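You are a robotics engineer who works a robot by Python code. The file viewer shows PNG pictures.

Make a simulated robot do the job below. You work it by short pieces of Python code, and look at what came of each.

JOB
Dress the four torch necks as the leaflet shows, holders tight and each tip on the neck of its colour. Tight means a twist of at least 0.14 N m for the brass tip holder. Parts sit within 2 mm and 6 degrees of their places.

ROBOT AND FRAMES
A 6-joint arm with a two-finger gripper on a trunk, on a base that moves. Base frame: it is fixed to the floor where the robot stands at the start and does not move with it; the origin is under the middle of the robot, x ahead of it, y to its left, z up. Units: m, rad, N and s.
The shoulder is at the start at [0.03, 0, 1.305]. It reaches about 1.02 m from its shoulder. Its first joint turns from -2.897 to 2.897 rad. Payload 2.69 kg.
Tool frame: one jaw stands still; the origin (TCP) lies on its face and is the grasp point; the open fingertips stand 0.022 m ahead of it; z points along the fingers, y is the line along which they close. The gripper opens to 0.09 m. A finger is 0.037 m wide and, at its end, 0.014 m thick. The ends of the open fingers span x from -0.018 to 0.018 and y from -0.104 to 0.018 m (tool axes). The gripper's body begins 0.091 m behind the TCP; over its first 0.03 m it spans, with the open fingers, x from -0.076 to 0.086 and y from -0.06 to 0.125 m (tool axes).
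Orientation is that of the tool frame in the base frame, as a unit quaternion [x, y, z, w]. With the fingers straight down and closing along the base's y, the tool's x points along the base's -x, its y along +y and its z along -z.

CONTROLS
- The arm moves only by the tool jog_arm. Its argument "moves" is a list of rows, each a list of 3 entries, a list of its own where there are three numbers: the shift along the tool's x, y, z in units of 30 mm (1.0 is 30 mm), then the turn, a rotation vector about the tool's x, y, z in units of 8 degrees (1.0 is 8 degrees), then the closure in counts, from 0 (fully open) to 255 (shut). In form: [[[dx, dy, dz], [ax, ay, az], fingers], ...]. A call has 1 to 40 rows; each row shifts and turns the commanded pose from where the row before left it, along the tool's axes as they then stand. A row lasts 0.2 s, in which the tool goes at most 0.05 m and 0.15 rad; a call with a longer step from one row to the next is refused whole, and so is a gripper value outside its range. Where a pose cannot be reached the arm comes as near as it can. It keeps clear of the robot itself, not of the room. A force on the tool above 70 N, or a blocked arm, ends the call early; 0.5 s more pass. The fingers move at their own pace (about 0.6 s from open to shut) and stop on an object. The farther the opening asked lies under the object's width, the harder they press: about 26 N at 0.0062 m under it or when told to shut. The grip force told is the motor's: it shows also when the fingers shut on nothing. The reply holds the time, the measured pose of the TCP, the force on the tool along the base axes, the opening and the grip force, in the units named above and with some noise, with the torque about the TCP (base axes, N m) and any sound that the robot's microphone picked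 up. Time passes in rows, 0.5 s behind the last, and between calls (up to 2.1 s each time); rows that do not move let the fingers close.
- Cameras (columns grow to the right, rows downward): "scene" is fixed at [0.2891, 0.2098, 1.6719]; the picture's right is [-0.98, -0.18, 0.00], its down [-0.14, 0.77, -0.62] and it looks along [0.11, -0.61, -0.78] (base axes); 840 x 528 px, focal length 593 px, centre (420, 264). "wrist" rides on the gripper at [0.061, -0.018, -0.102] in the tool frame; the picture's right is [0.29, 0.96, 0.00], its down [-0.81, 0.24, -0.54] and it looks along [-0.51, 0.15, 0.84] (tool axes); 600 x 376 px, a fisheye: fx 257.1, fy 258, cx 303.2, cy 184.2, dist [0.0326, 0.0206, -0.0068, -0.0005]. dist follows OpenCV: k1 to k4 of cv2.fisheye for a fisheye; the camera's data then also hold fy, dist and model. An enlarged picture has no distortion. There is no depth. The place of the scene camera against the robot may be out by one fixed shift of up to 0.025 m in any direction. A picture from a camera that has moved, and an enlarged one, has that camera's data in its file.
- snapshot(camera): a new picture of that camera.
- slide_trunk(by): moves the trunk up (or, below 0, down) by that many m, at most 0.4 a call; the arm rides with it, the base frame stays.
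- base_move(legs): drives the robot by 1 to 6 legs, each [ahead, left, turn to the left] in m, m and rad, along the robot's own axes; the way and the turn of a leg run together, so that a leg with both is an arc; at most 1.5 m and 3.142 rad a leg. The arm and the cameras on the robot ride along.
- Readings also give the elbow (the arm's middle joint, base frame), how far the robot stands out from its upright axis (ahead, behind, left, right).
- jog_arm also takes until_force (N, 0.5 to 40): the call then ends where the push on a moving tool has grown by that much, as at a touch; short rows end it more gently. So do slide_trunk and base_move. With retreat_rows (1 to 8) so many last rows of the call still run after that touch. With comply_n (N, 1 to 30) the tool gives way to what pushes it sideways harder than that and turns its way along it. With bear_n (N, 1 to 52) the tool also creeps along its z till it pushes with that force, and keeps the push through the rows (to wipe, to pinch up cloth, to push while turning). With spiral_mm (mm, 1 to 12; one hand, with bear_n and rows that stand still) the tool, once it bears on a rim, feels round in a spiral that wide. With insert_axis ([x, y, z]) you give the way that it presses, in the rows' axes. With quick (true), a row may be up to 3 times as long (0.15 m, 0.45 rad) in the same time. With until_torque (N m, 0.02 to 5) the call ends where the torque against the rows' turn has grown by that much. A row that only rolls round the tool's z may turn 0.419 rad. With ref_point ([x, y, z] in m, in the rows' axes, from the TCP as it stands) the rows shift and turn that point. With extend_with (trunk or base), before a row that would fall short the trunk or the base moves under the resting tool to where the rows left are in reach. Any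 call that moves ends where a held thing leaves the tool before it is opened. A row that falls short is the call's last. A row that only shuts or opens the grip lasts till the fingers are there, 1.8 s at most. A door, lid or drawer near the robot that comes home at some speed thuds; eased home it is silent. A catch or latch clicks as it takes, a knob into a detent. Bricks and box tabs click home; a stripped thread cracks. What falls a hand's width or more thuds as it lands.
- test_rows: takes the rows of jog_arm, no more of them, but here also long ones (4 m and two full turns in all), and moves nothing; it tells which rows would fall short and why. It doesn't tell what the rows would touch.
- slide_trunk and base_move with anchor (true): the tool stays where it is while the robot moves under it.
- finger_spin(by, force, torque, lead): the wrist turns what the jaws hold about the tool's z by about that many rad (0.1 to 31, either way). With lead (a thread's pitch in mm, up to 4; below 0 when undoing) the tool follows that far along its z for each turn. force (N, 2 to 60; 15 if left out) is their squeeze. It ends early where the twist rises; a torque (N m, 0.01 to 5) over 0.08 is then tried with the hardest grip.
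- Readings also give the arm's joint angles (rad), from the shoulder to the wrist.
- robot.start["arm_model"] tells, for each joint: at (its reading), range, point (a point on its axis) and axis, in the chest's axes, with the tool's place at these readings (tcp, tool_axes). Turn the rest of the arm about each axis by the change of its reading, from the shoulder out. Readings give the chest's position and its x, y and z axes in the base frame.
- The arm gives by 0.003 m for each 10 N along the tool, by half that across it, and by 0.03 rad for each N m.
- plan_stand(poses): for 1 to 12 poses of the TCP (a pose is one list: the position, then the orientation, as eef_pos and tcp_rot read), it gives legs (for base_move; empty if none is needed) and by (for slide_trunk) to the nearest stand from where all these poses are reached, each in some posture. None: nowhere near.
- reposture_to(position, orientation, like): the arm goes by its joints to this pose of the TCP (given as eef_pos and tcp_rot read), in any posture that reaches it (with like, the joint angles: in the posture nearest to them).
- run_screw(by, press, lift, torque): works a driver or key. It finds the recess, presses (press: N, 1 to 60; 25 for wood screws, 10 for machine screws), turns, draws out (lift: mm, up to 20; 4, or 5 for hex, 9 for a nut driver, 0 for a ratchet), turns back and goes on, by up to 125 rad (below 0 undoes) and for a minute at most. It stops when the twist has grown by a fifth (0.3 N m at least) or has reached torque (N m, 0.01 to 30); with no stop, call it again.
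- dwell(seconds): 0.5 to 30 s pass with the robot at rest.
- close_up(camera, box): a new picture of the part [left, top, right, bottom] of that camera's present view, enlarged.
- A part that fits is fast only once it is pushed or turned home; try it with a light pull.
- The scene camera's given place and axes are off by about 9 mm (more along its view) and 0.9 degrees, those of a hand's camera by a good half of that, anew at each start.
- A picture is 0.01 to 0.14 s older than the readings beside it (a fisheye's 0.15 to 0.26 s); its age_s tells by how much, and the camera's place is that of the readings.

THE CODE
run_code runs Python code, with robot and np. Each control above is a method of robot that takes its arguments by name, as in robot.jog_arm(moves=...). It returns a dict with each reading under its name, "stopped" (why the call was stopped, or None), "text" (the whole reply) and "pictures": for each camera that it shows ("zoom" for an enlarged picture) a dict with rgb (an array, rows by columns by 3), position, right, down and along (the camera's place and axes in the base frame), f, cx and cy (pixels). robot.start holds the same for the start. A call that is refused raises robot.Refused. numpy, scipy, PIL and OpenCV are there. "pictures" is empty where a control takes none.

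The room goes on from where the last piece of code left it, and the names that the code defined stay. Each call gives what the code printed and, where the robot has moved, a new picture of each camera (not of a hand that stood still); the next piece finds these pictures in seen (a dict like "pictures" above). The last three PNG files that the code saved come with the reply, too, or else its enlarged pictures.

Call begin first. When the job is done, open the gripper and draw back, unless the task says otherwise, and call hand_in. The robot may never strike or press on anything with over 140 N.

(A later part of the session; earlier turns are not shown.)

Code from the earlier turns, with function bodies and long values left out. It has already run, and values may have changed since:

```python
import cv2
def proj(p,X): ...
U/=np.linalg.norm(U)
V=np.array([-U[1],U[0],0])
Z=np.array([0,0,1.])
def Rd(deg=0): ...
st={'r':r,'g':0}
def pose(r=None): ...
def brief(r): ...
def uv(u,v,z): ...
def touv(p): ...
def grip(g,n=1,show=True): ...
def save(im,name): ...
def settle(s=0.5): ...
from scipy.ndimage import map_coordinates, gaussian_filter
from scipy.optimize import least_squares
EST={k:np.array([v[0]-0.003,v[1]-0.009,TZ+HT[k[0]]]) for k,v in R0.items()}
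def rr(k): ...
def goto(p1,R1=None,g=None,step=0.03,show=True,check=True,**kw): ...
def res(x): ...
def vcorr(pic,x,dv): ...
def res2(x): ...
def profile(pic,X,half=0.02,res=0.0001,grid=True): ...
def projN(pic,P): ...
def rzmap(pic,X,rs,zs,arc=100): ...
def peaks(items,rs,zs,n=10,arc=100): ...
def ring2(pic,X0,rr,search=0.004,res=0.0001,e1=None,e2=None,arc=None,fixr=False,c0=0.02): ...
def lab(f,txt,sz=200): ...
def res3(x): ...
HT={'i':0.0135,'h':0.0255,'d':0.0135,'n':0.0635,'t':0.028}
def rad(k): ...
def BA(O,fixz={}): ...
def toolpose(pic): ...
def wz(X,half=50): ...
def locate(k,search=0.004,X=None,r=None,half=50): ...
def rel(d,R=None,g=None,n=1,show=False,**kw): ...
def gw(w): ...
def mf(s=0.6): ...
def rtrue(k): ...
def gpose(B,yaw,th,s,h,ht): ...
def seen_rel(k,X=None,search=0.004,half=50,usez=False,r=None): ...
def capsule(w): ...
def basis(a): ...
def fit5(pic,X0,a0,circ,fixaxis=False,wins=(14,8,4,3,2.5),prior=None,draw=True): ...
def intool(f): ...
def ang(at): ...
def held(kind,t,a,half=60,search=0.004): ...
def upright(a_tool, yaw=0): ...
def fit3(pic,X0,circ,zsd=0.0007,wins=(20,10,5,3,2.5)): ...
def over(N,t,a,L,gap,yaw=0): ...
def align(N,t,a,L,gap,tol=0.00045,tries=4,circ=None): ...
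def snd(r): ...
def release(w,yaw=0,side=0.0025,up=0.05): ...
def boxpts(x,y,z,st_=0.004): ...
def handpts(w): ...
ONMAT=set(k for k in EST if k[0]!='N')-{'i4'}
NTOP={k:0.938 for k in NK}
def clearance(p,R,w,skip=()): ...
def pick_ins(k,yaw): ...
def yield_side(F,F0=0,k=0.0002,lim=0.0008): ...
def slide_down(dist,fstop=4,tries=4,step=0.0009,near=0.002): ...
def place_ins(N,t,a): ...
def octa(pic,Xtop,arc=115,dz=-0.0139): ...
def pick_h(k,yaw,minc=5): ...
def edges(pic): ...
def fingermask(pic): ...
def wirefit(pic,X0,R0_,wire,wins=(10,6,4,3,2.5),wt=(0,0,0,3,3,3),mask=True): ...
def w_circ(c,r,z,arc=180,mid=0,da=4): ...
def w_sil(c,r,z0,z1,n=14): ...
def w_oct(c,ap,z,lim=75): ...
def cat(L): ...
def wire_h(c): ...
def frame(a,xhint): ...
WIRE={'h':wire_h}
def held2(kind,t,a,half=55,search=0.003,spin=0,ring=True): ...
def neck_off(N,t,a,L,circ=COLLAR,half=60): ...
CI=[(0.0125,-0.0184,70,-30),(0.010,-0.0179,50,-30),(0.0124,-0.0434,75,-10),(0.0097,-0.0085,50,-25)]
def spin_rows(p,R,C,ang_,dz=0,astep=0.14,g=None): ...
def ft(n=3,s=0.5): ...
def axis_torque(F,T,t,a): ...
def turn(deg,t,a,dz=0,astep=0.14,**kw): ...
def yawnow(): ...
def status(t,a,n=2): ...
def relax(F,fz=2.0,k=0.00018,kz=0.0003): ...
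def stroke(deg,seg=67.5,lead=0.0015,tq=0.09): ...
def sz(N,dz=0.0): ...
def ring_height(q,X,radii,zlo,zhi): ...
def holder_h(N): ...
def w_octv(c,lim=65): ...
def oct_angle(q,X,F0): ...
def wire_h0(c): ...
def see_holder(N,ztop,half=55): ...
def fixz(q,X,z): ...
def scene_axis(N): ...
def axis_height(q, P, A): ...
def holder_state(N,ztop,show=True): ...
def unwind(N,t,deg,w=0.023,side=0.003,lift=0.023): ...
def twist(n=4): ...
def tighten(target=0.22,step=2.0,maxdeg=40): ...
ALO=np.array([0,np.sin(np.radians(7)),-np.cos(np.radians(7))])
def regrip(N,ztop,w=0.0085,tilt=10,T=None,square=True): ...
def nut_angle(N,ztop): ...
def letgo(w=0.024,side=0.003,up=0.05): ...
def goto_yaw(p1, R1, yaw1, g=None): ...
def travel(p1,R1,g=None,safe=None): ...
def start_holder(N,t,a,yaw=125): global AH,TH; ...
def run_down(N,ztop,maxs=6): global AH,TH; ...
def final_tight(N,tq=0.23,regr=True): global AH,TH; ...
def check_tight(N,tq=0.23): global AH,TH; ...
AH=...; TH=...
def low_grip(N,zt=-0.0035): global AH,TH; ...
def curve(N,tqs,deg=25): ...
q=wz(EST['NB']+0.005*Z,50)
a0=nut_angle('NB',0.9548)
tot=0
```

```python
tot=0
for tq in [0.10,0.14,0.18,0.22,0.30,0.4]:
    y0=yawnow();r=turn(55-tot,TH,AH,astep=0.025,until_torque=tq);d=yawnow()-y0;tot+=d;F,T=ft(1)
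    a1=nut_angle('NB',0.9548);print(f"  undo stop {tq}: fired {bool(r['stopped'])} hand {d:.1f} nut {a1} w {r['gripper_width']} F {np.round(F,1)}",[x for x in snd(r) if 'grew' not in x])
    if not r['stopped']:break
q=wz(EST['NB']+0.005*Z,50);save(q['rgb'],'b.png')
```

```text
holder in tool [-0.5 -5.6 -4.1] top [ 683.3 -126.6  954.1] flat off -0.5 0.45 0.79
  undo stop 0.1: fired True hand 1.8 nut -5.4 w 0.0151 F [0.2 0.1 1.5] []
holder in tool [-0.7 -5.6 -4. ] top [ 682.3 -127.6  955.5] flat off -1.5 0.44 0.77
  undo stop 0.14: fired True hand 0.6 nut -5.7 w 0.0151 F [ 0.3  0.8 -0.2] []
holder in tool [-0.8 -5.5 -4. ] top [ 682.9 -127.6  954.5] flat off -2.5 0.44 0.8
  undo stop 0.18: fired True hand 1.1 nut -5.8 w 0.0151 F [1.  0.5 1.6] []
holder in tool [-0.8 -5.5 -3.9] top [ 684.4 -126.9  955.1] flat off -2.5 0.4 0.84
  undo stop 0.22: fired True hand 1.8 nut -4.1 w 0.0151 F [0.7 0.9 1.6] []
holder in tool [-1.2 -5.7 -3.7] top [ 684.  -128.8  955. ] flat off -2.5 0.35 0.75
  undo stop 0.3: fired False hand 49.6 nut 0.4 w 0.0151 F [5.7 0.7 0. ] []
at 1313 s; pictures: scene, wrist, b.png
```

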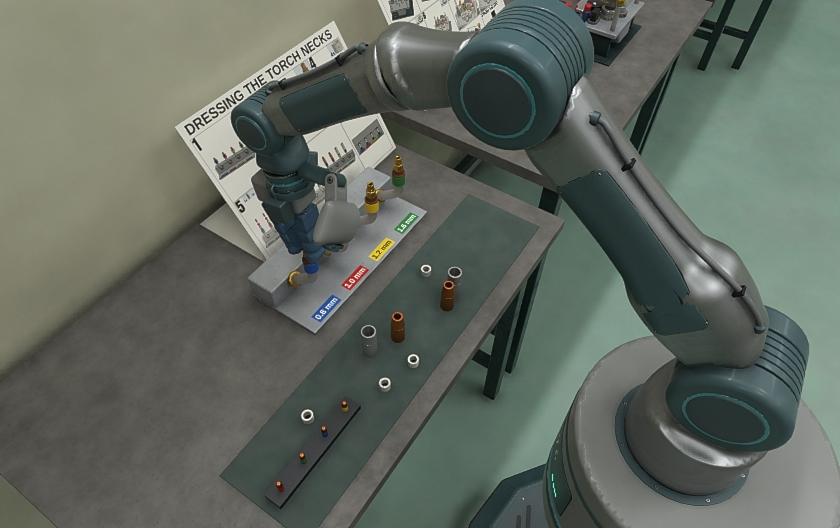

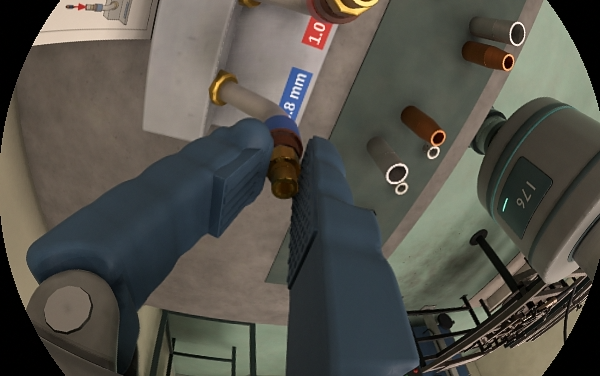

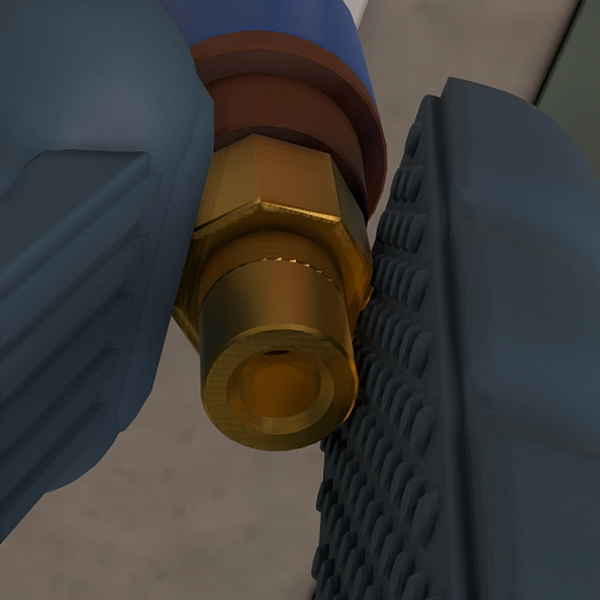

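```python
relax(F*[1,1,0],0);status(TH,AH,2)
ys=yawnow()
for tq in [0.08,0.11,0.14,0.17,0.20,0.23,0.23]:
    y0=yawnow();r=turn(-45,TH,AH,astep=0.02,until_torque=tq);d=y0-yawnow();F,T=ft(2)
    a1=nut_angle('NB',0.9548);print(f"  stop {tq}: fired {bool(r['stopped'])} hand {d:.1f} total {ys-yawnow():.1f} nut {a1} w {r['gripper_width']} F {np.round(F,1)}",[x for x in snd(r) if 'grew' not in x])
    if not r['stopped'] and ys-yawnow()>60:break
    if np.linalg.norm(F[:2])>3: relax(F*[1,1,0],0)
q=wz(EST['NB']+0.005*Z,50);save(q['rgb'],'b.png')
```

```text
yaw 93 F [3.6 0.7 0.8] T [ 0.02 -0.06 -0.01] Tz -0.021 top [ 683.5 -129.1  954.7] w 0.0151 gf 25.9
holder in tool [-1.2 -5.5 -3.5] top [ 683.3 -127.3  955.4] flat off -0.5 0.42 0.75
  stop 0.08: fired True hand 27.9 total 27.8 nut 19.6 w 0.0149 F [0.2 1.4 1.5] []
holder in tool [-1.2 -5.5 -3.5] top [ 683.4 -127.8  954.6] flat off 0.5 0.39 0.8
  stop 0.11: fired True hand 13.9 total 41.7 nut 6.7 w 0.0149 F [0.  1.8 1.5] []
holder in tool [-1.3 -5.4 -3.2] top [ 683.5 -126.6  955.1] flat off 0.5 0.42 0.8
  stop 0.14: fired True hand 6.5 total 48.1 nut 0.3 w 0.0149 F [0.4 1.2 1.7] []
holder in tool [-1.3 -5.5 -3.3] top [ 682.8 -127.9  954.5] flat off 1.5 0.47 0.79
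  stop 0.17: fired True hand 12.3 total 60.4 nut -11.1 w 0.0149 F [0.8 1.4 1.6] []
holder in tool [-1.4 -5.6 -2.9] top [ 683.4 -127.1  956.2] flat off 1.5 0.45 0.81
  stop 0.2: fired True hand 4.4 total 64.7 nut -15.3 w 0.0149 F [0.3 0.8 2.1] []
holder in tool [-1.3 -5.6 -2.8] top [ 683.7 -127.4  955.1] flat off 2.5 0.44 0.8
  stop 0.23: fired True hand 6.8 total 71.4 nut -21.0 w 0.0149 F [0.3 1.1 1.4] []
holder in tool [-1.2 -5.6 -2.8] top [ 683.  -127.2  954.9] flat off 2.5 0.47 0.79
  stop 0.23: fired True hand 1.0 total 72.5 nut -22.0 w 0.0144 F [0.8 1.1 1.7] []
at 1348 s; pictures: scene, wrist, b.png
```

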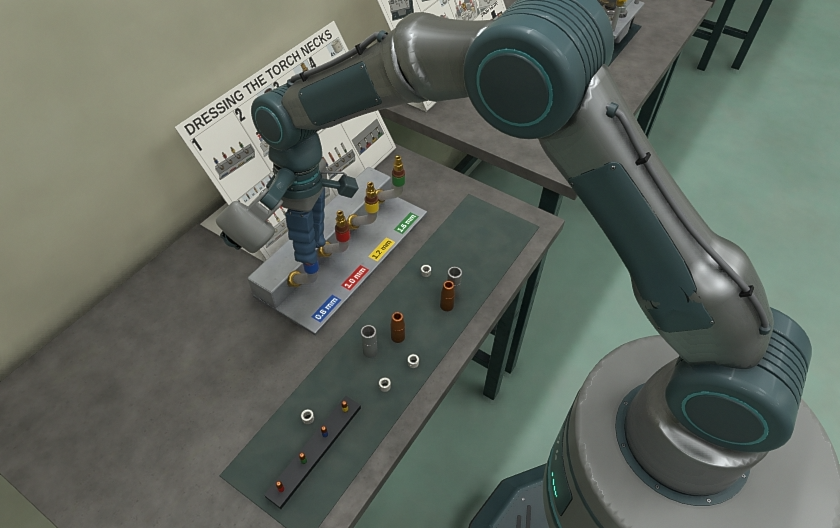

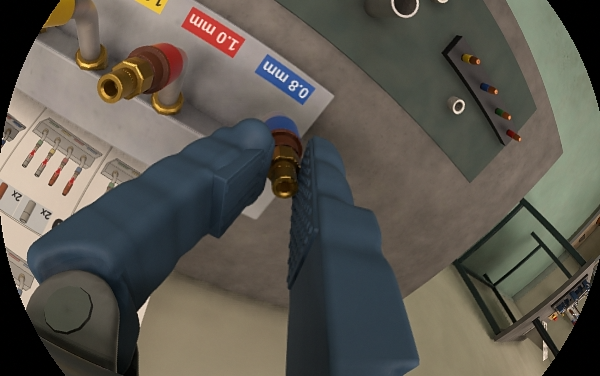

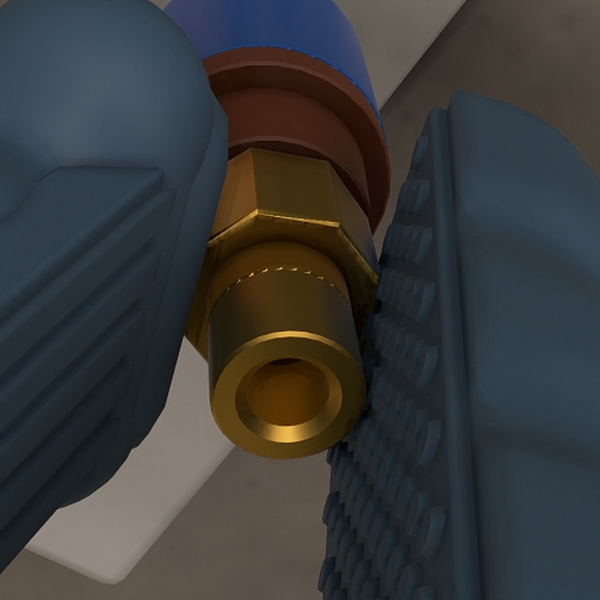

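```python
letgo();NTOP['NB']=0.955
print(ONMAT)
def best_yaws(k,th,s,h,ht,w,rng=range(-120,136,15)):
    return sorted([(clearance(*gpose(EST[k]-HT[k[0]]*Z,y,th,s,h,ht),w,[k]),y) for y in rng],reverse=True)
for k in['d1','d2','d3','d4']: print(k,best_yaws(k,3,0.0108,0.0135,0.0003,0.026)[:7])
travel(uv(0.60,-0.42,1.03),Rd(0))
z=robot.close_up(camera='scene',box=[280,140,430,290]);save(z['pictures']['zoom']['rgb'],'a.png')
```

```text
[] t=1350.7 p=[0.5763, -0.3769, 1.0021] F=[-0.4, 0.0, -0.1] T=[0.0, 0.0, 0.02] w=0.0243 gf=0.1 stop=None
{'tR', 'nC1', 'nS2', 'tG', 'tY', 'd3', 'd4', 'd2', 'nC2', 'tB', 'nS1', 'd1'}
d1 [((31.0, 'nS1'), 15), ((27.1, 'NR'), 0), ((23.4, 'nS1'), 30), ((21.4, 'plate'), 135), ((21.2, 'plate'), 90), ((19.1, 'nS1'), 45), ((18.1, 'plate'), 120)]
d2 [((19.8, 'd3'), -30), ((19.6, 'nC2'), -15), ((19.5, 'nC2'), -60), ((17.8, 'd3'), -45), ((13.9, 'nC2'), 0), ((13.9, 'nC2'), -120), ((12.1, 'nC2'), -105)]
d3 [((25.0, 'rack'), -120), ((23.8, 'nS2'), -105), ((22.7, 'nS2'), -90), ((22.6, 'd2'), -75), ((19.0, 'rack'), 105), ((15.5, 'd2'), -60), ((12.5, 'rack'), 120)]
d4 [((3.0, 'rack'), 0), ((1.7, 'rack'), 15), ((0.0, 'rack'), 135), ((0.0, 'rack'), 120), ((0.0, 'rack'), 105), ((0.0, 'rack'), 90), ((0.0, 'rack'), 75)]
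at 1355 s; pictures: scene, wrist, a.png
```

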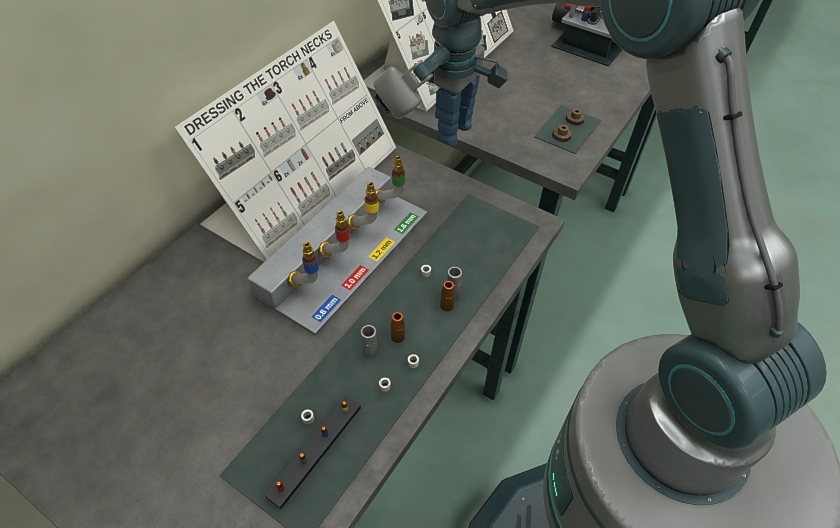

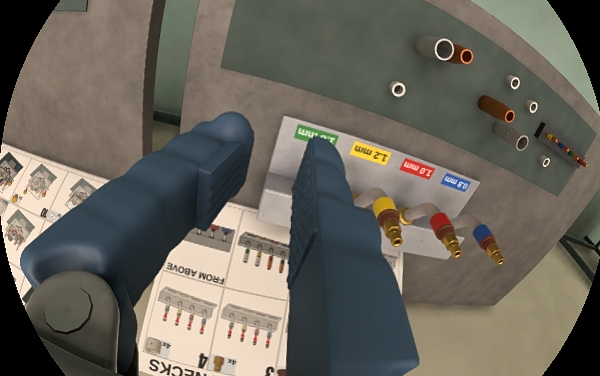

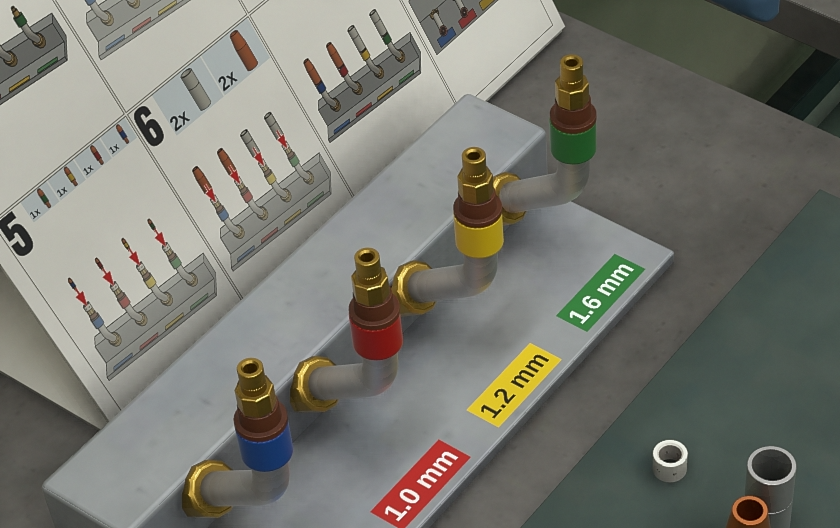

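```python
def wire_d(c): return cat([w_circ(c,0.00928,0),w_circ(c,0.0062,-0.0008),w_circ(c,0.0093,-0.0133,70),w_sil(c,0.0093,-0.001,-0.012)])
WIRE['d']=wire_d
def pick_d(k,yaw,th=3,dx=0,minc=5,wg=0.0125):
    B=EST[k]-HT['d']*Z;pg,Rg=gpose(B,yaw,th,0.0093+0.0011,0.0135,0.0);pg=pg+dx*Rg[:,0]
    c=clearance(pg,Rg,0.026,[k]);print('clear',c);assert c[0]>minc
    travel(pg+0.022*Z,Rg,gw(0.0245))
    d,f=seen_rel(k);want=EST[k]-pg;err=d-want;print('to go',np.round(touv(err)*1000,1),round(f['score'],2));assert f['score']>0.8
    rel(err*[1,1,0]);r=rel((err+0.005*Z)*[0,0,1],n=4,until_force=4);assert not r['stopped'];settle()
    d,f=seen_rel(k);err=d-want;print('to go',np.round(touv(err)*1000,1),round(f['score'],2))
    rel(err*[1,1,0])
    r=rel([0,0,err[2]-0.0035],n=12,until_force=2.5,show=True);F=mf();print(F)
    d,f=seen_rel(k,half=60);print('left',np.round(touv(d-want)*1000,1))
    r=grip(gw(wg),n=2)
    rel([0,0,0.015],n=3);settle()
    t,a,f=held2('d',np.array([-dx,-0.0085,0.0078]),np.array([0,0.02,-1]));ONMAT.discard(k)
    print(brief(st['r']));return t,a,f
t,a,f=pick_d('d1',15);save(np.hstack([f['pic']['rgb'],f['vis']]),'a.png')
```

```text
clear (31.0, 'nS1')
to go [  1.6  -0.2 -22.1] 0.97
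to go [-1.1  0.7 -5. ] 0.97
t=1364.4 p=[0.3997, -0.487, 0.805] F=[-0.5, 0.9, 3.3] T=[0.02, 0.03, 0.01] w=0.0243 gf=0.0 stop=stopped in row 10: the force on the tool changed by as much as was asked; the commanded pose now lies on the row's line, as far along as the tool got
[0.01 0.48 2.47]
left [ 1.  -0.4  0.3]
t=1365.8 p=[0.3999, -0.4871, 0.805] F=[-0.4, 0.3, 1.3] T=[-0.01, 0.01, -0.02] w=0.0173 gf=17.7 stop=None
held [-0.8  -8.32  6.54] [0.  3.6] world axis [-0.1  0.4] 0.86
t=1367.2 p=[0.4009, -0.487, 0.8204] F=[0.7, -0.4, 0.3] T=[0.01, -0.03, 0.0] w=0.0173 gf=18.1 stop=None
at 1367 s; pictures: scene, wrist, a.png
```

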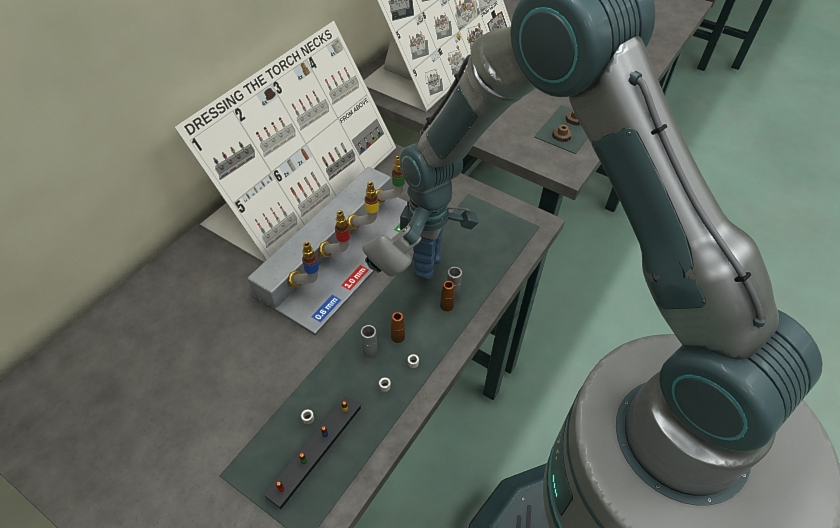

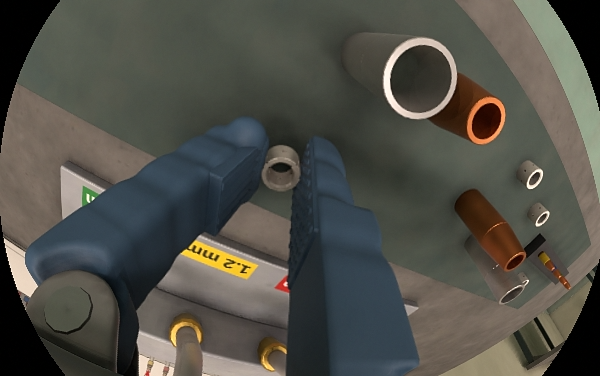

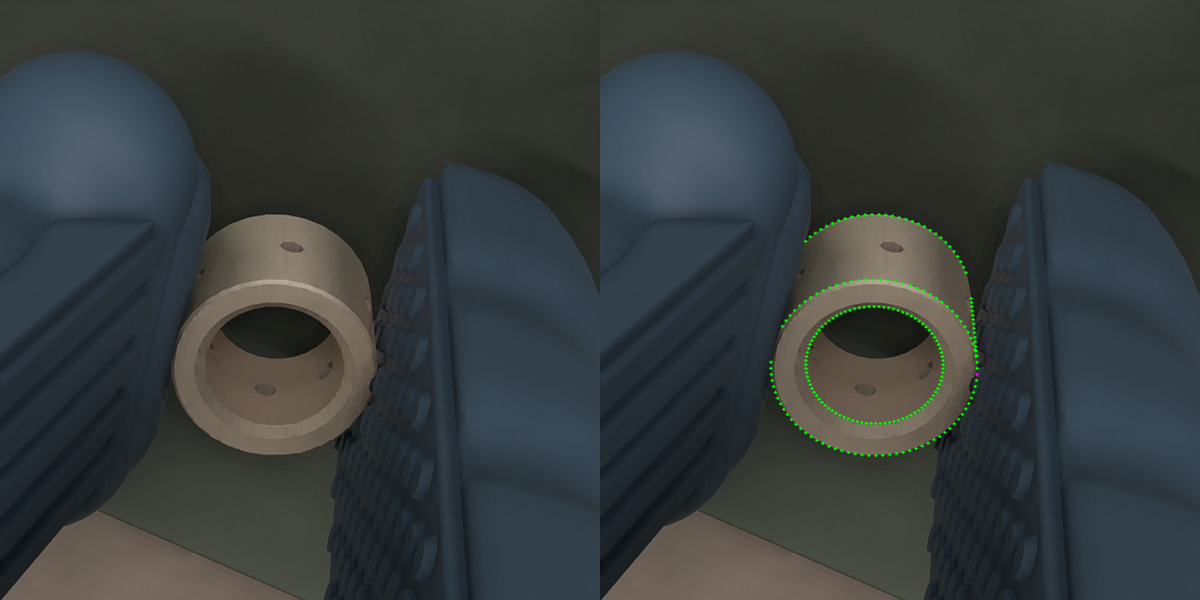

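```python
HTOP=0.0170
def place_d(N,t,a):
    L=0.0135;pp,Rp=over(N,t,a,L,HTOP+0.008);travel(pp,Rp)
    t,a,f1=held2('d',t,a)
    d,f=align(N,t,a,L,HTOP+0.003,circ=CI)
    save(np.hstack([f1['vis'],f['vis']]),'a.png')
    ok=slide_down(-d[2]-(HTOP-0.0135),fstop=4,near=0.003)
    d,f=neck_off(N,t,a,L,CI[:3]);print('end',np.round(touv(d)*1000,1),f['inl']);save(f['vis'],'b.png')
    return ok
print(place_d('NG',t,a))
```

```text
held [-0.76 -8.33  6.45] [0.  3.6] world axis [0.4 0.2] 0.86
 off [ -2.19   0.73 -19.11] 0.59
 off [ -0.22  -0.04 -18.67] 0.64
  down 4.5 of 15.2 [0.85 0.78 1.79] []
  down 4.3 of 15.2 [0.14 0.62 2.09] []
  down 4.5 of 15.2 [-0.67 -0.67  1.89] []
  down 4.2 of 15.2 [0.05 0.1  0.06] []
end [  1.9   1.6 -18.7] 0.648854961832061
False
at 1382 s; pictures: scene, wrist, a.png, b.png
```

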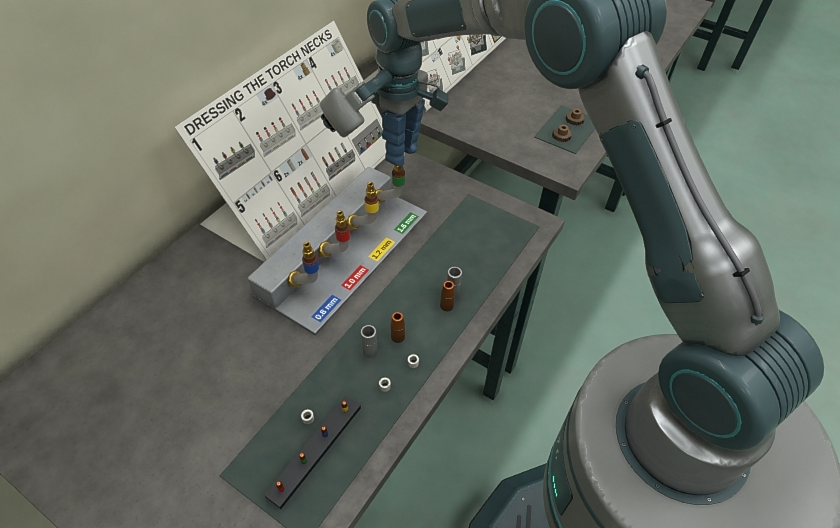

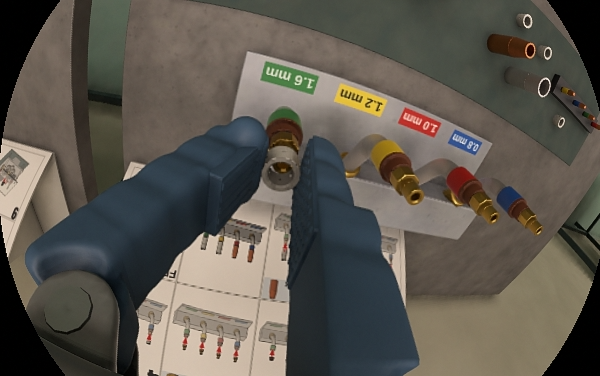

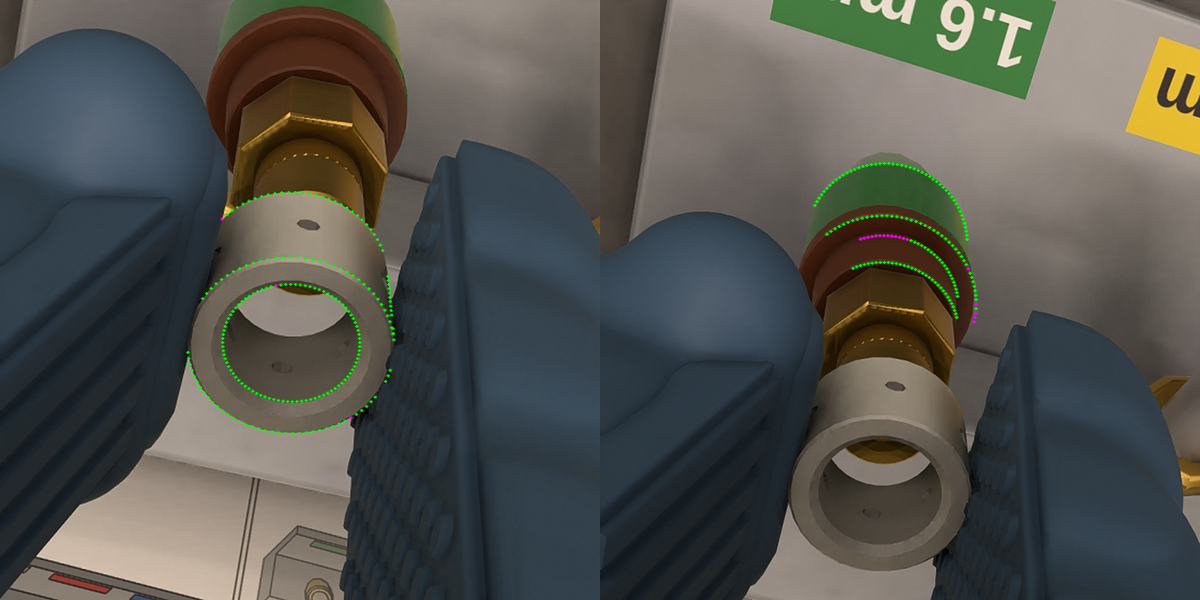

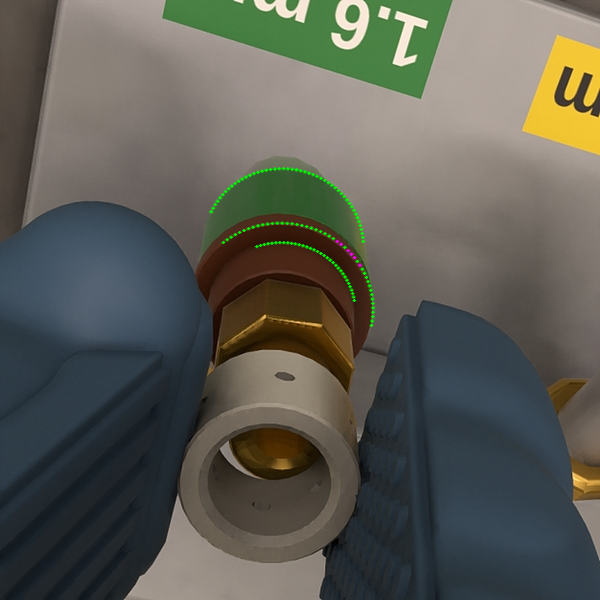

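```python
def fitxy(pic,X0,R0_,wire,search=0.0035):
    """translation in the horizontal plane only"""
    S=edges(pic);fm=fingermask(pic);P,T=wire(R0_.T@(pic['position']-X0));P=X0+P@R0_.T;T=T@R0_.T
    q=projN(pic,P);t=projN(pic,P+1e-5*T)-q;t/=np.linalg.norm(t,axis=1,keepdims=True);nrm=np.c_[t[:,1],-t[:,0]]
    a=np.arange(-search,search+1e-6,0.0001);G=np.stack(np.meshgrid(a,a,[0]),-1).reshape(-1,3)
    Q=projN(pic,P[None,::2]+G[:,None]);s=S(Q[...,0],Q[...,1],nrm[None,::2,0],nrm[None,::2,1]);Qi=np.clip(np.round(Q).astype(int),0,[fm.shape[1]-1,fm.shape[0]-1])
    s=(s/(s+0.03)*~fm[Qi[...,1],Qi[...,0]]).mean(1);x=G[gaussian_filter(s.reshape(len(a),len(a)),1).argmax()][:2].copy()
    for w in(4,3):
        q=projN(pic,P+[*x,0]);s=np.arange(-w,w+.01,0.25);xs=q[:,:1]+nrm[:,:1]*s;ys=q[:,1:]+nrm[:,1:]*s
        pr=S(xs,ys,nrm[:,:1],nrm[:,1:]);kk=(pr*np.exp(-0.5*(s/w)**2)).argmax(1);ii=np.arange(len(q))
        qi=np.clip(np.round(q).astype(int),0,[fm.shape[1]-1,fm.shape[0]-1]);free=~fm[qi[:,1],qi[:,0]]
        ok=(pr[ii,kk]>0.012)&(kk>0)&(kk<len(s)-1)&free;m=np.c_[xs[ii,kk],ys[ii,kk]]
        f=lambda x:((projN(pic,P+[*x,0])-m)*nrm).sum(1)[ok]
        x=least_squares(f,x,loss='cauchy',f_scale=1.2,x_scale=1e-4).x
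    e=f(x);vis=pic['rgb'].copy()
    for (u,v),o,fr in zip(projN(pic,P+[*x,0]),ok,free):
        if fr:cv2.circle(vis,(int(u*16),int(v*16)),14,(0,255,0) if o else (255,0,255),-1,cv2.LINE_AA,4)
    return dict(X=X0+[*x,0],R=R0_,a=Z,vis=vis,inl=float((np.abs(e)<2).sum()/max(1,free.sum())),pic=pic)
NUT={'NG':5.1,'NY':14.9,'NR':8.3,'NB':-22.0}
def wire_hn(c): return cat([w_oct(c,0.008,-0.0139),w_oct(c,0.008,-0.0254),w_octv(c),w_circ(c,0.0097,-0.0259,60),w_circ(c,0.0125,-0.0356,75)])
def holder_off(N,t,a,L,gap=None,wire=wire_hn):
    X=EST[N]+HTOP*Z;q=wz(X-0.008*Z,55);bot=q['tp']+q['tR']@(t-a*L)
    if gap is not None: X=np.array([X[0],X[1],bot[2]-gap])
    else: X=X+ZB*Z
    f=fitxy(q,X,frame(Z,Rd(NUT[N])[:,0]),wire);return f['X']-bot,f
ZB=0
t,a,f1=held2('d',t,a)
d,f=holder_off('NG',t,a,0.0135,0.0);print(touv(d)*1000,f['inl'],'holder top z by touch',f['X'][2])
d2,f2=holder_off('NG',t,a,0.0135);print(touv(d2)*1000,f2['inl'])
save(np.hstack([f1['vis'],f['vis'],f2['vis']]),'a.png')
```

```text
held [-0.69 -8.4   6.42] [2.1 2.7] world axis [-1.8 -0.7] 0.95
[0.7314 1.3907 0.    ] 0.6770833333333334 holder top z by touch 0.9548297134817724
[ 0.7362  1.4096 -0.0229] 0.6770833333333334
at 1382 s; pictures: a.png
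```

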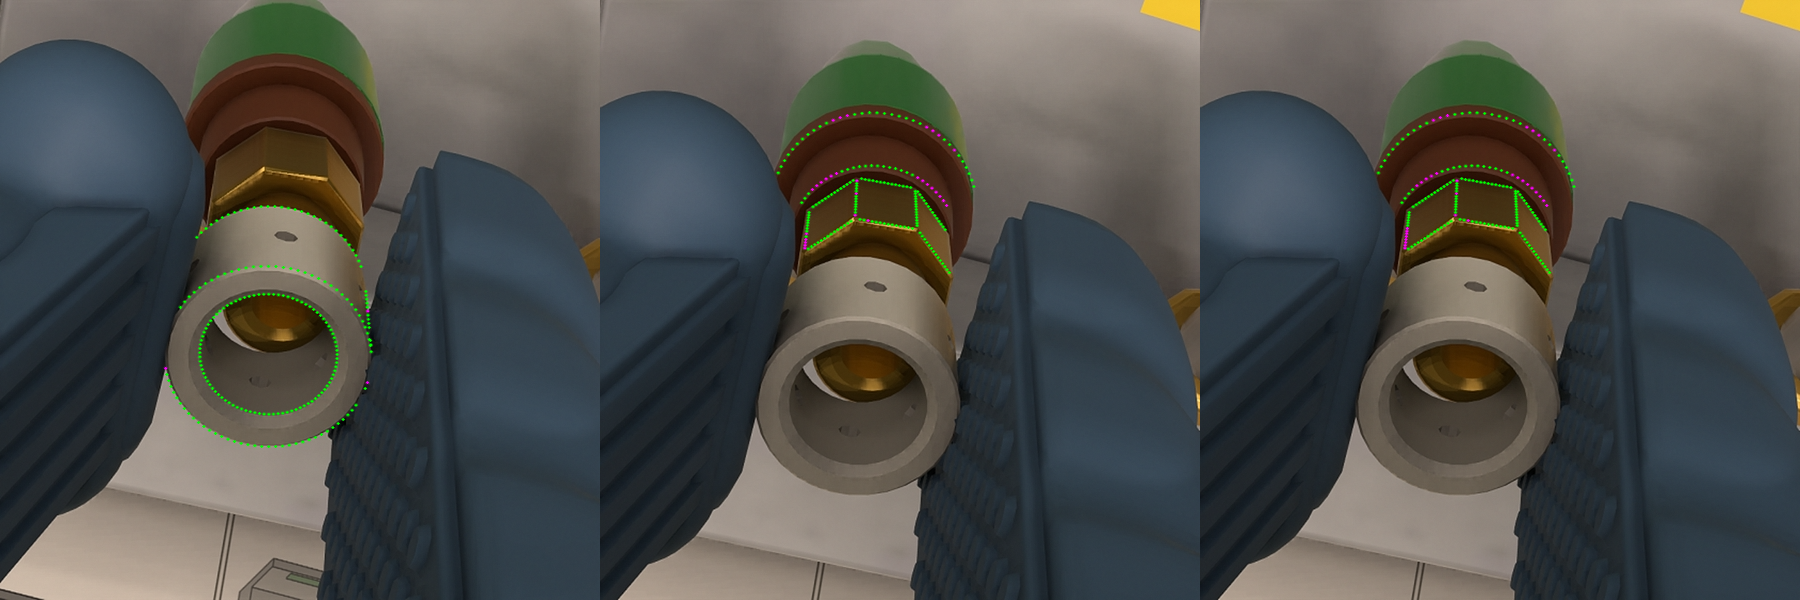

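```python
def align2(N,t,a,L,gap,tol=0.0004,tries=5,wire=wire_hn):
    for i in range(tries+1):
        d,f=holder_off(N,t,a,L,wire=wire);e=d+gap*Z
        print(' off',np.round(touv(d)*1000,2),round(f['inl'],2))
        if f['inl']<0.35: save(f['vis'],'bad.png');raise RuntimeError('poor fit')
        if (np.hypot(*e[:2])<tol and abs(e[2])<0.0015) or i==tries:break
        if abs(e[2])>0.0015:
            rel(e*[1,1,0]);rel(e*[0,0,1],n=int(abs(e[2])/0.003)+1,until_force=4)
        else: rel(e*[1,1,0]*0.8)
        settle()
    return d,f
def reupright(t,a,L,yaw=0):
    p,R=pose();b=p+R@(t-a*L);R1=upright(a,yaw);goto(b-R1@(t-a*L),R1,show=False);settle()
def finish_d(N,t,a):
    L=0.0135
    d,f=align2(N,t,a,L,0.002)
    ok=slide_down(-d[2]+0.0135,fstop=4,near=0.004,tries=3)
    q=wz(EST[N]+0.01*Z,50);save(q['rgb'],'b.png')
    return ok
rel([0,0,0.003]);reupright(t,a,0.0135)
print(finish_d('NG',t,a))
```

```text
off [ 0.77  1.3  -4.16] 0.7
 off [ 0.17 -0.22 -1.55] 0.76
  down 15.3 of 15.1 [ 1.87 -3.68 -1.56] []
True
at 1391 s; pictures: scene, wrist, b.png
```

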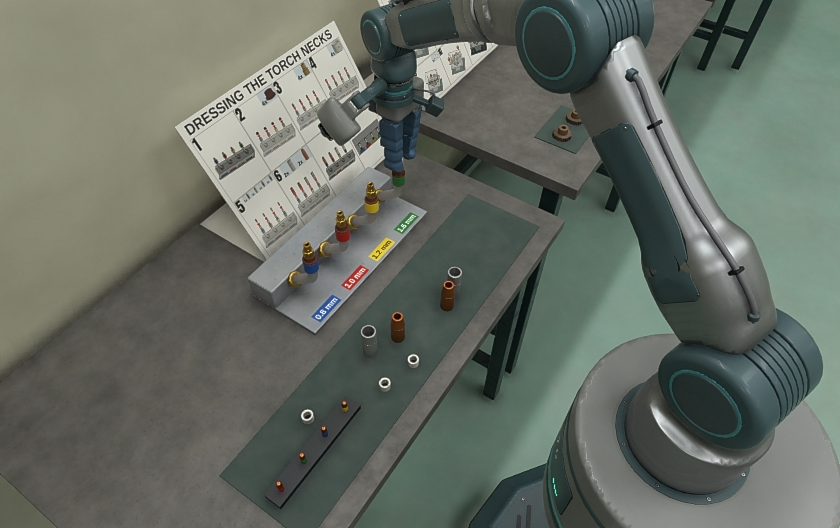

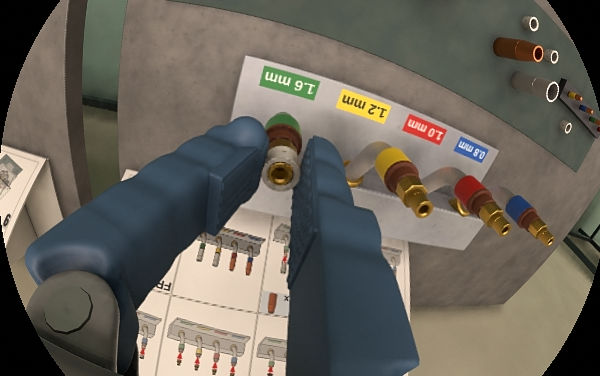

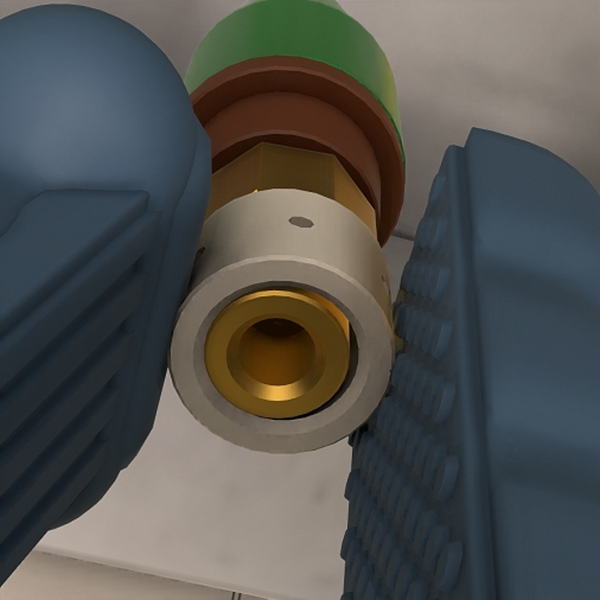

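```python
def press_test(fmax=6,n=6,pull=True):
    F=mf();yield_side(F)
    for i in range(n):
        r=rel([0,0,-0.001]);s=snd(r);F=mf();print('  press',np.round(F,1),st['r']['eef_pos'][2],s)
        if F[2]>fmax:break
        if np.hypot(*F[:2])>2.5:yield_side(F)
    if pull:
        for i in range(n+1):
            r=rel([0,0,0.001]);s=snd(r);F=mf();print('  pull',np.round(F,1),st['r']['eef_pos'][2],s)
            if F[2]<-2:break
            if F[2]<0.7 and i>=4:break
press_test(5)
q=wz(EST['NG']+0.01*Z,50);save(q['rgb'],'b.png')
```

```text
press [-2.8 -1.1  0.9] 0.9627 []
  press [-0.1  0.4  1.4] 0.9602 []
  press [0.1 1.4 6.1] 0.9602 []
  pull [-0.3  1.7  4.3] 0.9602 []
  pull [0.5 0.8 2.6] 0.9602 []
  pull [ 2.   0.2 -0.9] 0.9628 []
  pull [ 1.6  1.5 -1. ] 0.9638 []
  pull [ 0.6  1.3 -0.9] 0.9632 []
at 1400 s; pictures: scene, wrist, b.png
```

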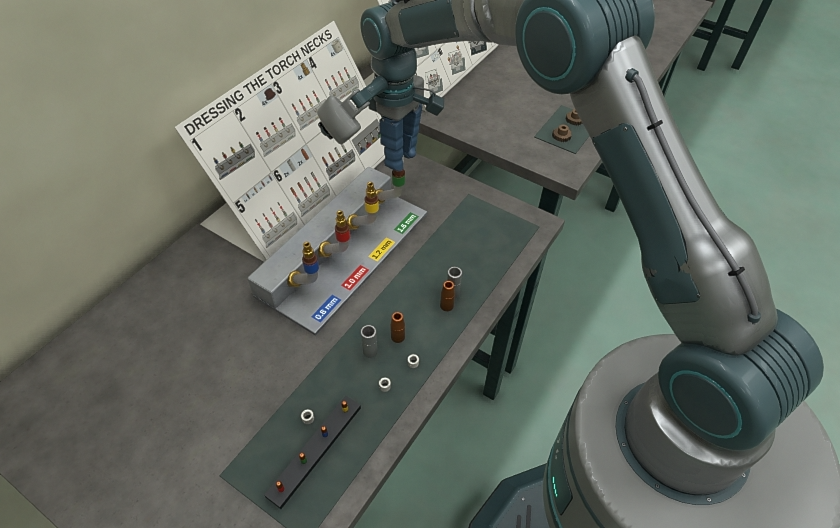

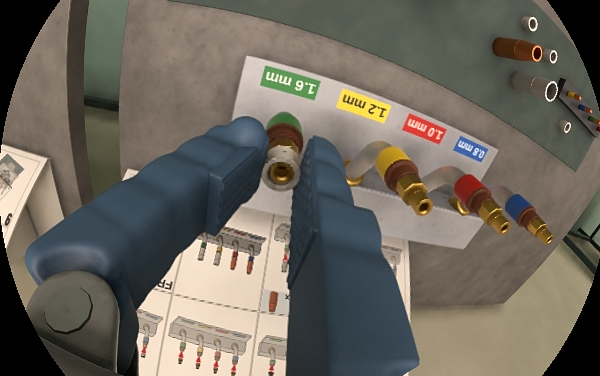

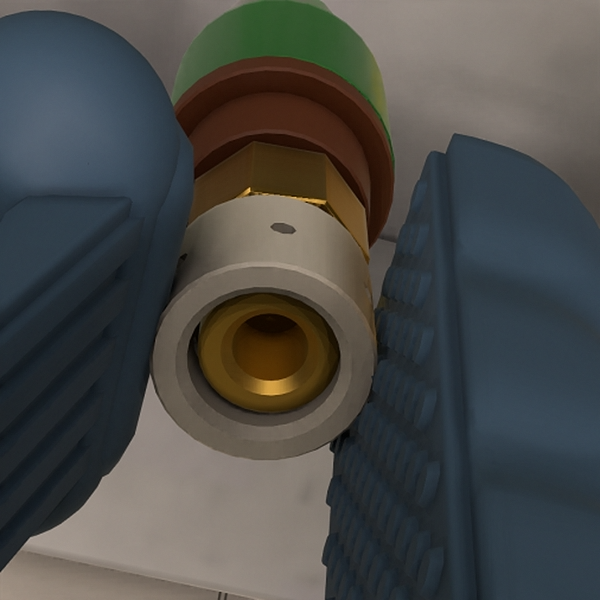

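```python
def seat_down(f=5,dist=0.007):
    for i in range(3):
        r=rel([0,0,-dist],n=int(dist/0.0007),until_force=f);F=mf();print('  seat',np.round(F,1),st['r']['eef_pos'][2],[x for x in snd(r) if 'commanded' not in x])
        r=rel([0,0,-0.0015],n=2);F=mf();print('  seat+',np.round(F,1),st['r']['eef_pos'][2],snd(r))
        if F[2]>4 and F[2]>1.5*np.hypot(*F[:2]):break
        yield_side(F);dist=0.003
    rel([0,0,0.001])
seat_down()
letgo(w=0.026,up=0.06)
rel(-0.06*V);settle()
q=sz('NG',0.0);save(q['rgb'],'a.png')
q=wz(EST['NG']+0.005*Z,40);save(q['rgb'],'b.png')
```

```text
seat [ 0.4  0.2 -0.3] 0.9606 []
  seat+ [0.4 0.7 3.2] 0.9603 []
  seat [ 0.6 -0.4  0.6] 0.9604 []
  seat+ [0.9 0.1 1.2] 0.9603 []
  seat [ 1.1 -0.   1.8] 0.9603 []
  seat+ [0.6 0.5 3.8] 0.9603 []
[] t=1413.9 p=[0.4801, -0.6087, 1.0214] F=[0.1, -0.2, 0.5] T=[0.02, -0.02, 0.01] w=0.0261 gf=0.1 stop=None
Traceback (most recent call last):
  File "code93", line 11, in <module>
    rel(-0.06*V);settle()
    ~~~^^^^^^^^^
  File "code28", line 22, in rel
    r=upd(robot.jog_arm(moves=[[(d/0.03).tolist(),[0,0,0],st['g']]]*n,**kw))
          ~~~~~~~~~~~~~^^^^^^^^^^^^^^^^^^^^^^^^^^^^^^^^^^^^^^^^^^^^^^^^^^^^
Refused: row 1 steps farther than a row can; nothing moved
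at 1414 s; pictures: scene, wrist
```

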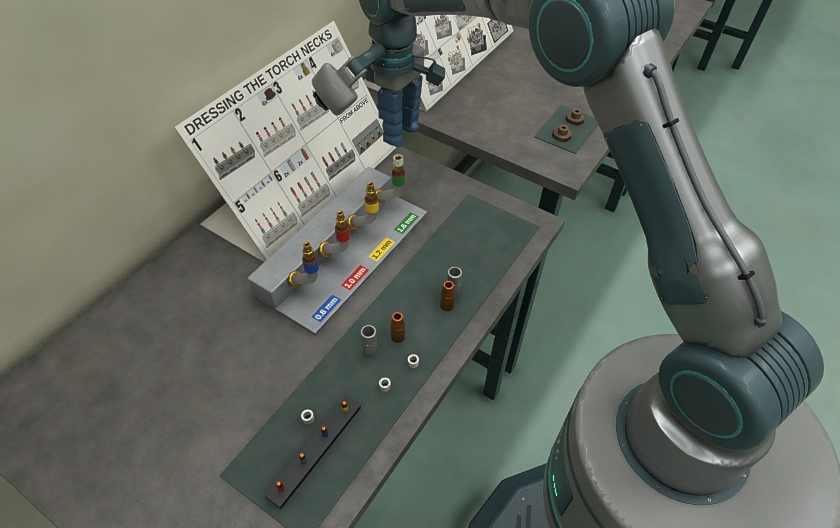

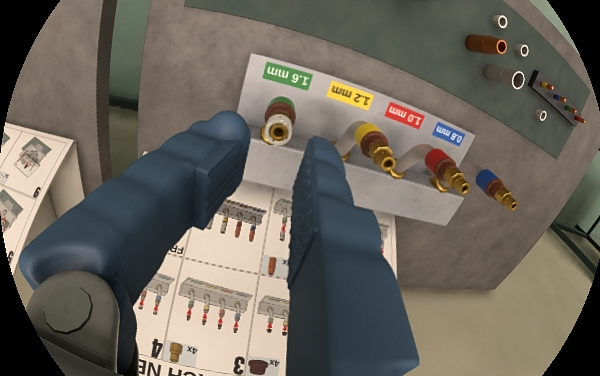

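```python
rel(-0.10*V,n=4);settle()
q=sz('NG',0.0);u,v=proj(q,EST['NG']).astype(int);im1=cv2.resize(q['rgb'][v-110:v+110,u-110:u+110],(600,600),interpolation=cv2.INTER_CUBIC)
q=wz(EST['NG']+0.005*Z,40);save(np.hstack([im1,q['rgb']]),'b.png')
```

```text
at 1416 s; pictures: scene, wrist, b.png
```

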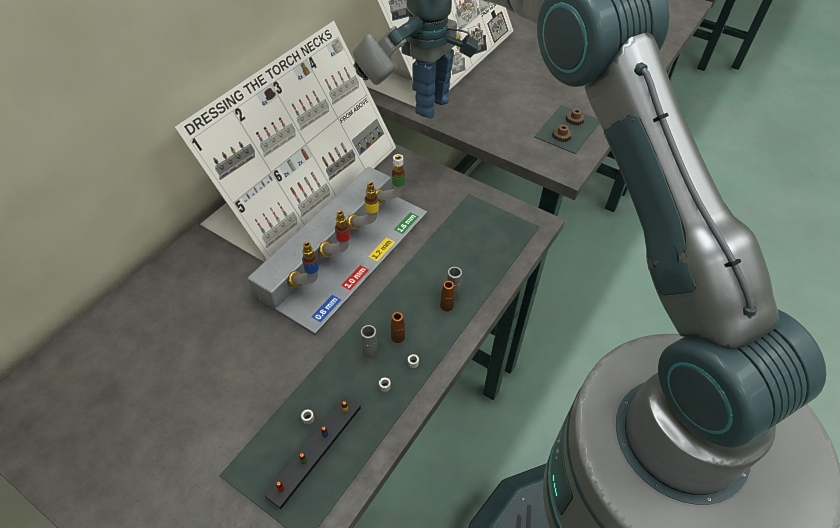

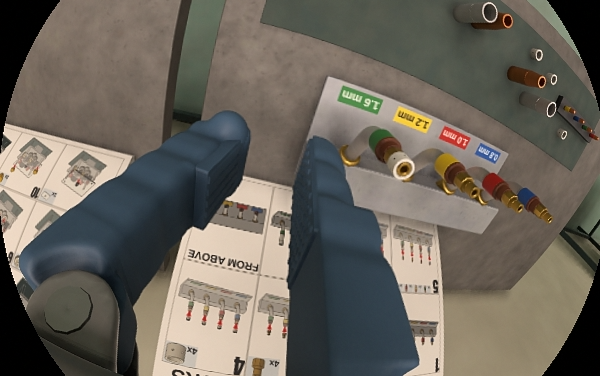

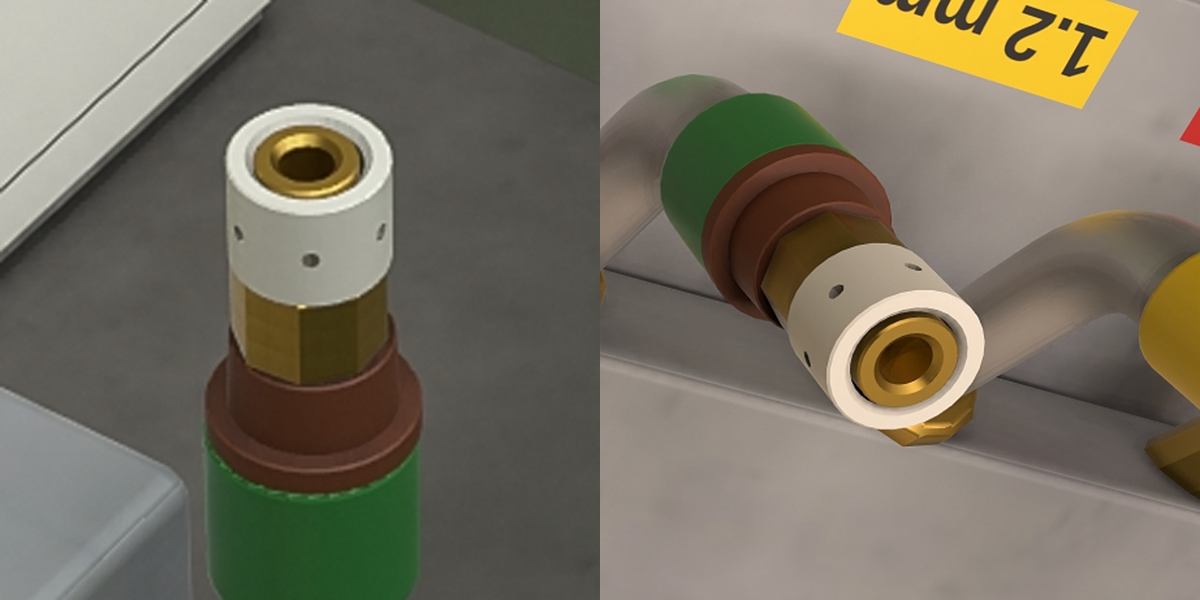

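```python
def seat_down(f=4.5):
    for i in range(7):
        r=rel([0,0,-0.001]);s=snd(r);F=mf()
        if s:print(s)
        if F[2]>f and F[2]>1.5*np.hypot(*F[:2]):break
        if np.hypot(*F[:2])>2:yield_side(F)
    print('  seat',np.round(F,1),st['r']['eef_pos'][2]);rel([0,0,0.001])
def place_d(N,t,a):
    L=0.0135;pp,Rp=over(N,t,a,L,HTOP+0.008);travel(pp,Rp)
    t,a,f1=held2('d',t,a)
    for att in range(3):
        if finish_d(N,t,a):break
        rel([0,0,0.003]);settle();t,a,f1=held2('d',t,a);reupright(t,a,L)
    else: raise RuntimeError('not on')
    seat_down();letgo(w=0.026,up=0.06)
def show_neck(N,dz=0.0,name='a.png'):
    q=sz(N,dz);u,v=proj(q,EST[N]+dz*Z).astype(int);im1=cv2.resize(q['rgb'][v-130:v+130,u-130:u+130],(600,600),interpolation=cv2.INTER_CUBIC)
    q=wz(EST[N]+(0.005+dz)*Z,45);save(np.hstack([im1,q['rgb']]),name)
t,a,f=pick_d('d2',-30,wg=0.0138);assert f['inl']>0.7
place_d('NY',t,a);rel(-0.05*V+0.02*U,n=3);settle();show_neck('NY')
```

```text
clear (20.2, 'd3')
to go [  1.7   0.7 -22.4] 0.97
to go [-0.7 -0.3 -6.4] 0.98
t=1427.5 p=[0.3966, -0.2951, 0.8048] F=[1.0, 0.4, 1.3] T=[-0.02, -0.04, -0.03] w=0.0248 gf=0.0 stop=stopped in row 10: the force on the tool changed by as much as was asked; the commanded pose now lies on the row's line, as far along as the tool got
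[ 0.33 -0.17  0.95]
left [ 0.8 -0.2  0.2]
t=1428.8 p=[0.396, -0.2948, 0.8047] F=[0.4, -0.8, 0.4] T=[-0.02, 0.03, 0.0] w=0.0172 gf=14.9 stop=None
held [-0.77 -8.34  5.94] [-0.6  3.3] world axis [ 0.1 -0.2] 0.82
t=1430.5 p=[0.3957, -0.2957, 0.8199] F=[0.3, 0.3, -0.7] T=[-0.03, 0.03, -0.01] w=0.0172 gf=13.8 stop=None
held [-0.72 -8.32  5.78] [-0.6  3.2] world axis [0.  0.1] 0.83
 off [ 0.71 -1.97 -9.5 ] 0.76
 off [ 0.03  1.33 -1.85] 0.83
 off [-0.36  0.34 -1.42] 0.78
 off [ 0.04 -0.3  -1.44] 0.72
  down 10.9 of 14.9 [-2.2  -2.63 -0.64] []
  down 13.6 of 14.9 [-0.95 -1.07 -0.45] []
  seat [ 0.1 -0.6  6.2] 0.9601
[] t=1455.3 p=[0.5136, -0.5314, 1.0196] F=[-0.6, -0.1, -0.1] T=[-0.03, -0.02, -0.01] w=0.0262 gf=0.0 stop=None
at 1457 s; pictures: scene, wrist, b.png, a.png
```

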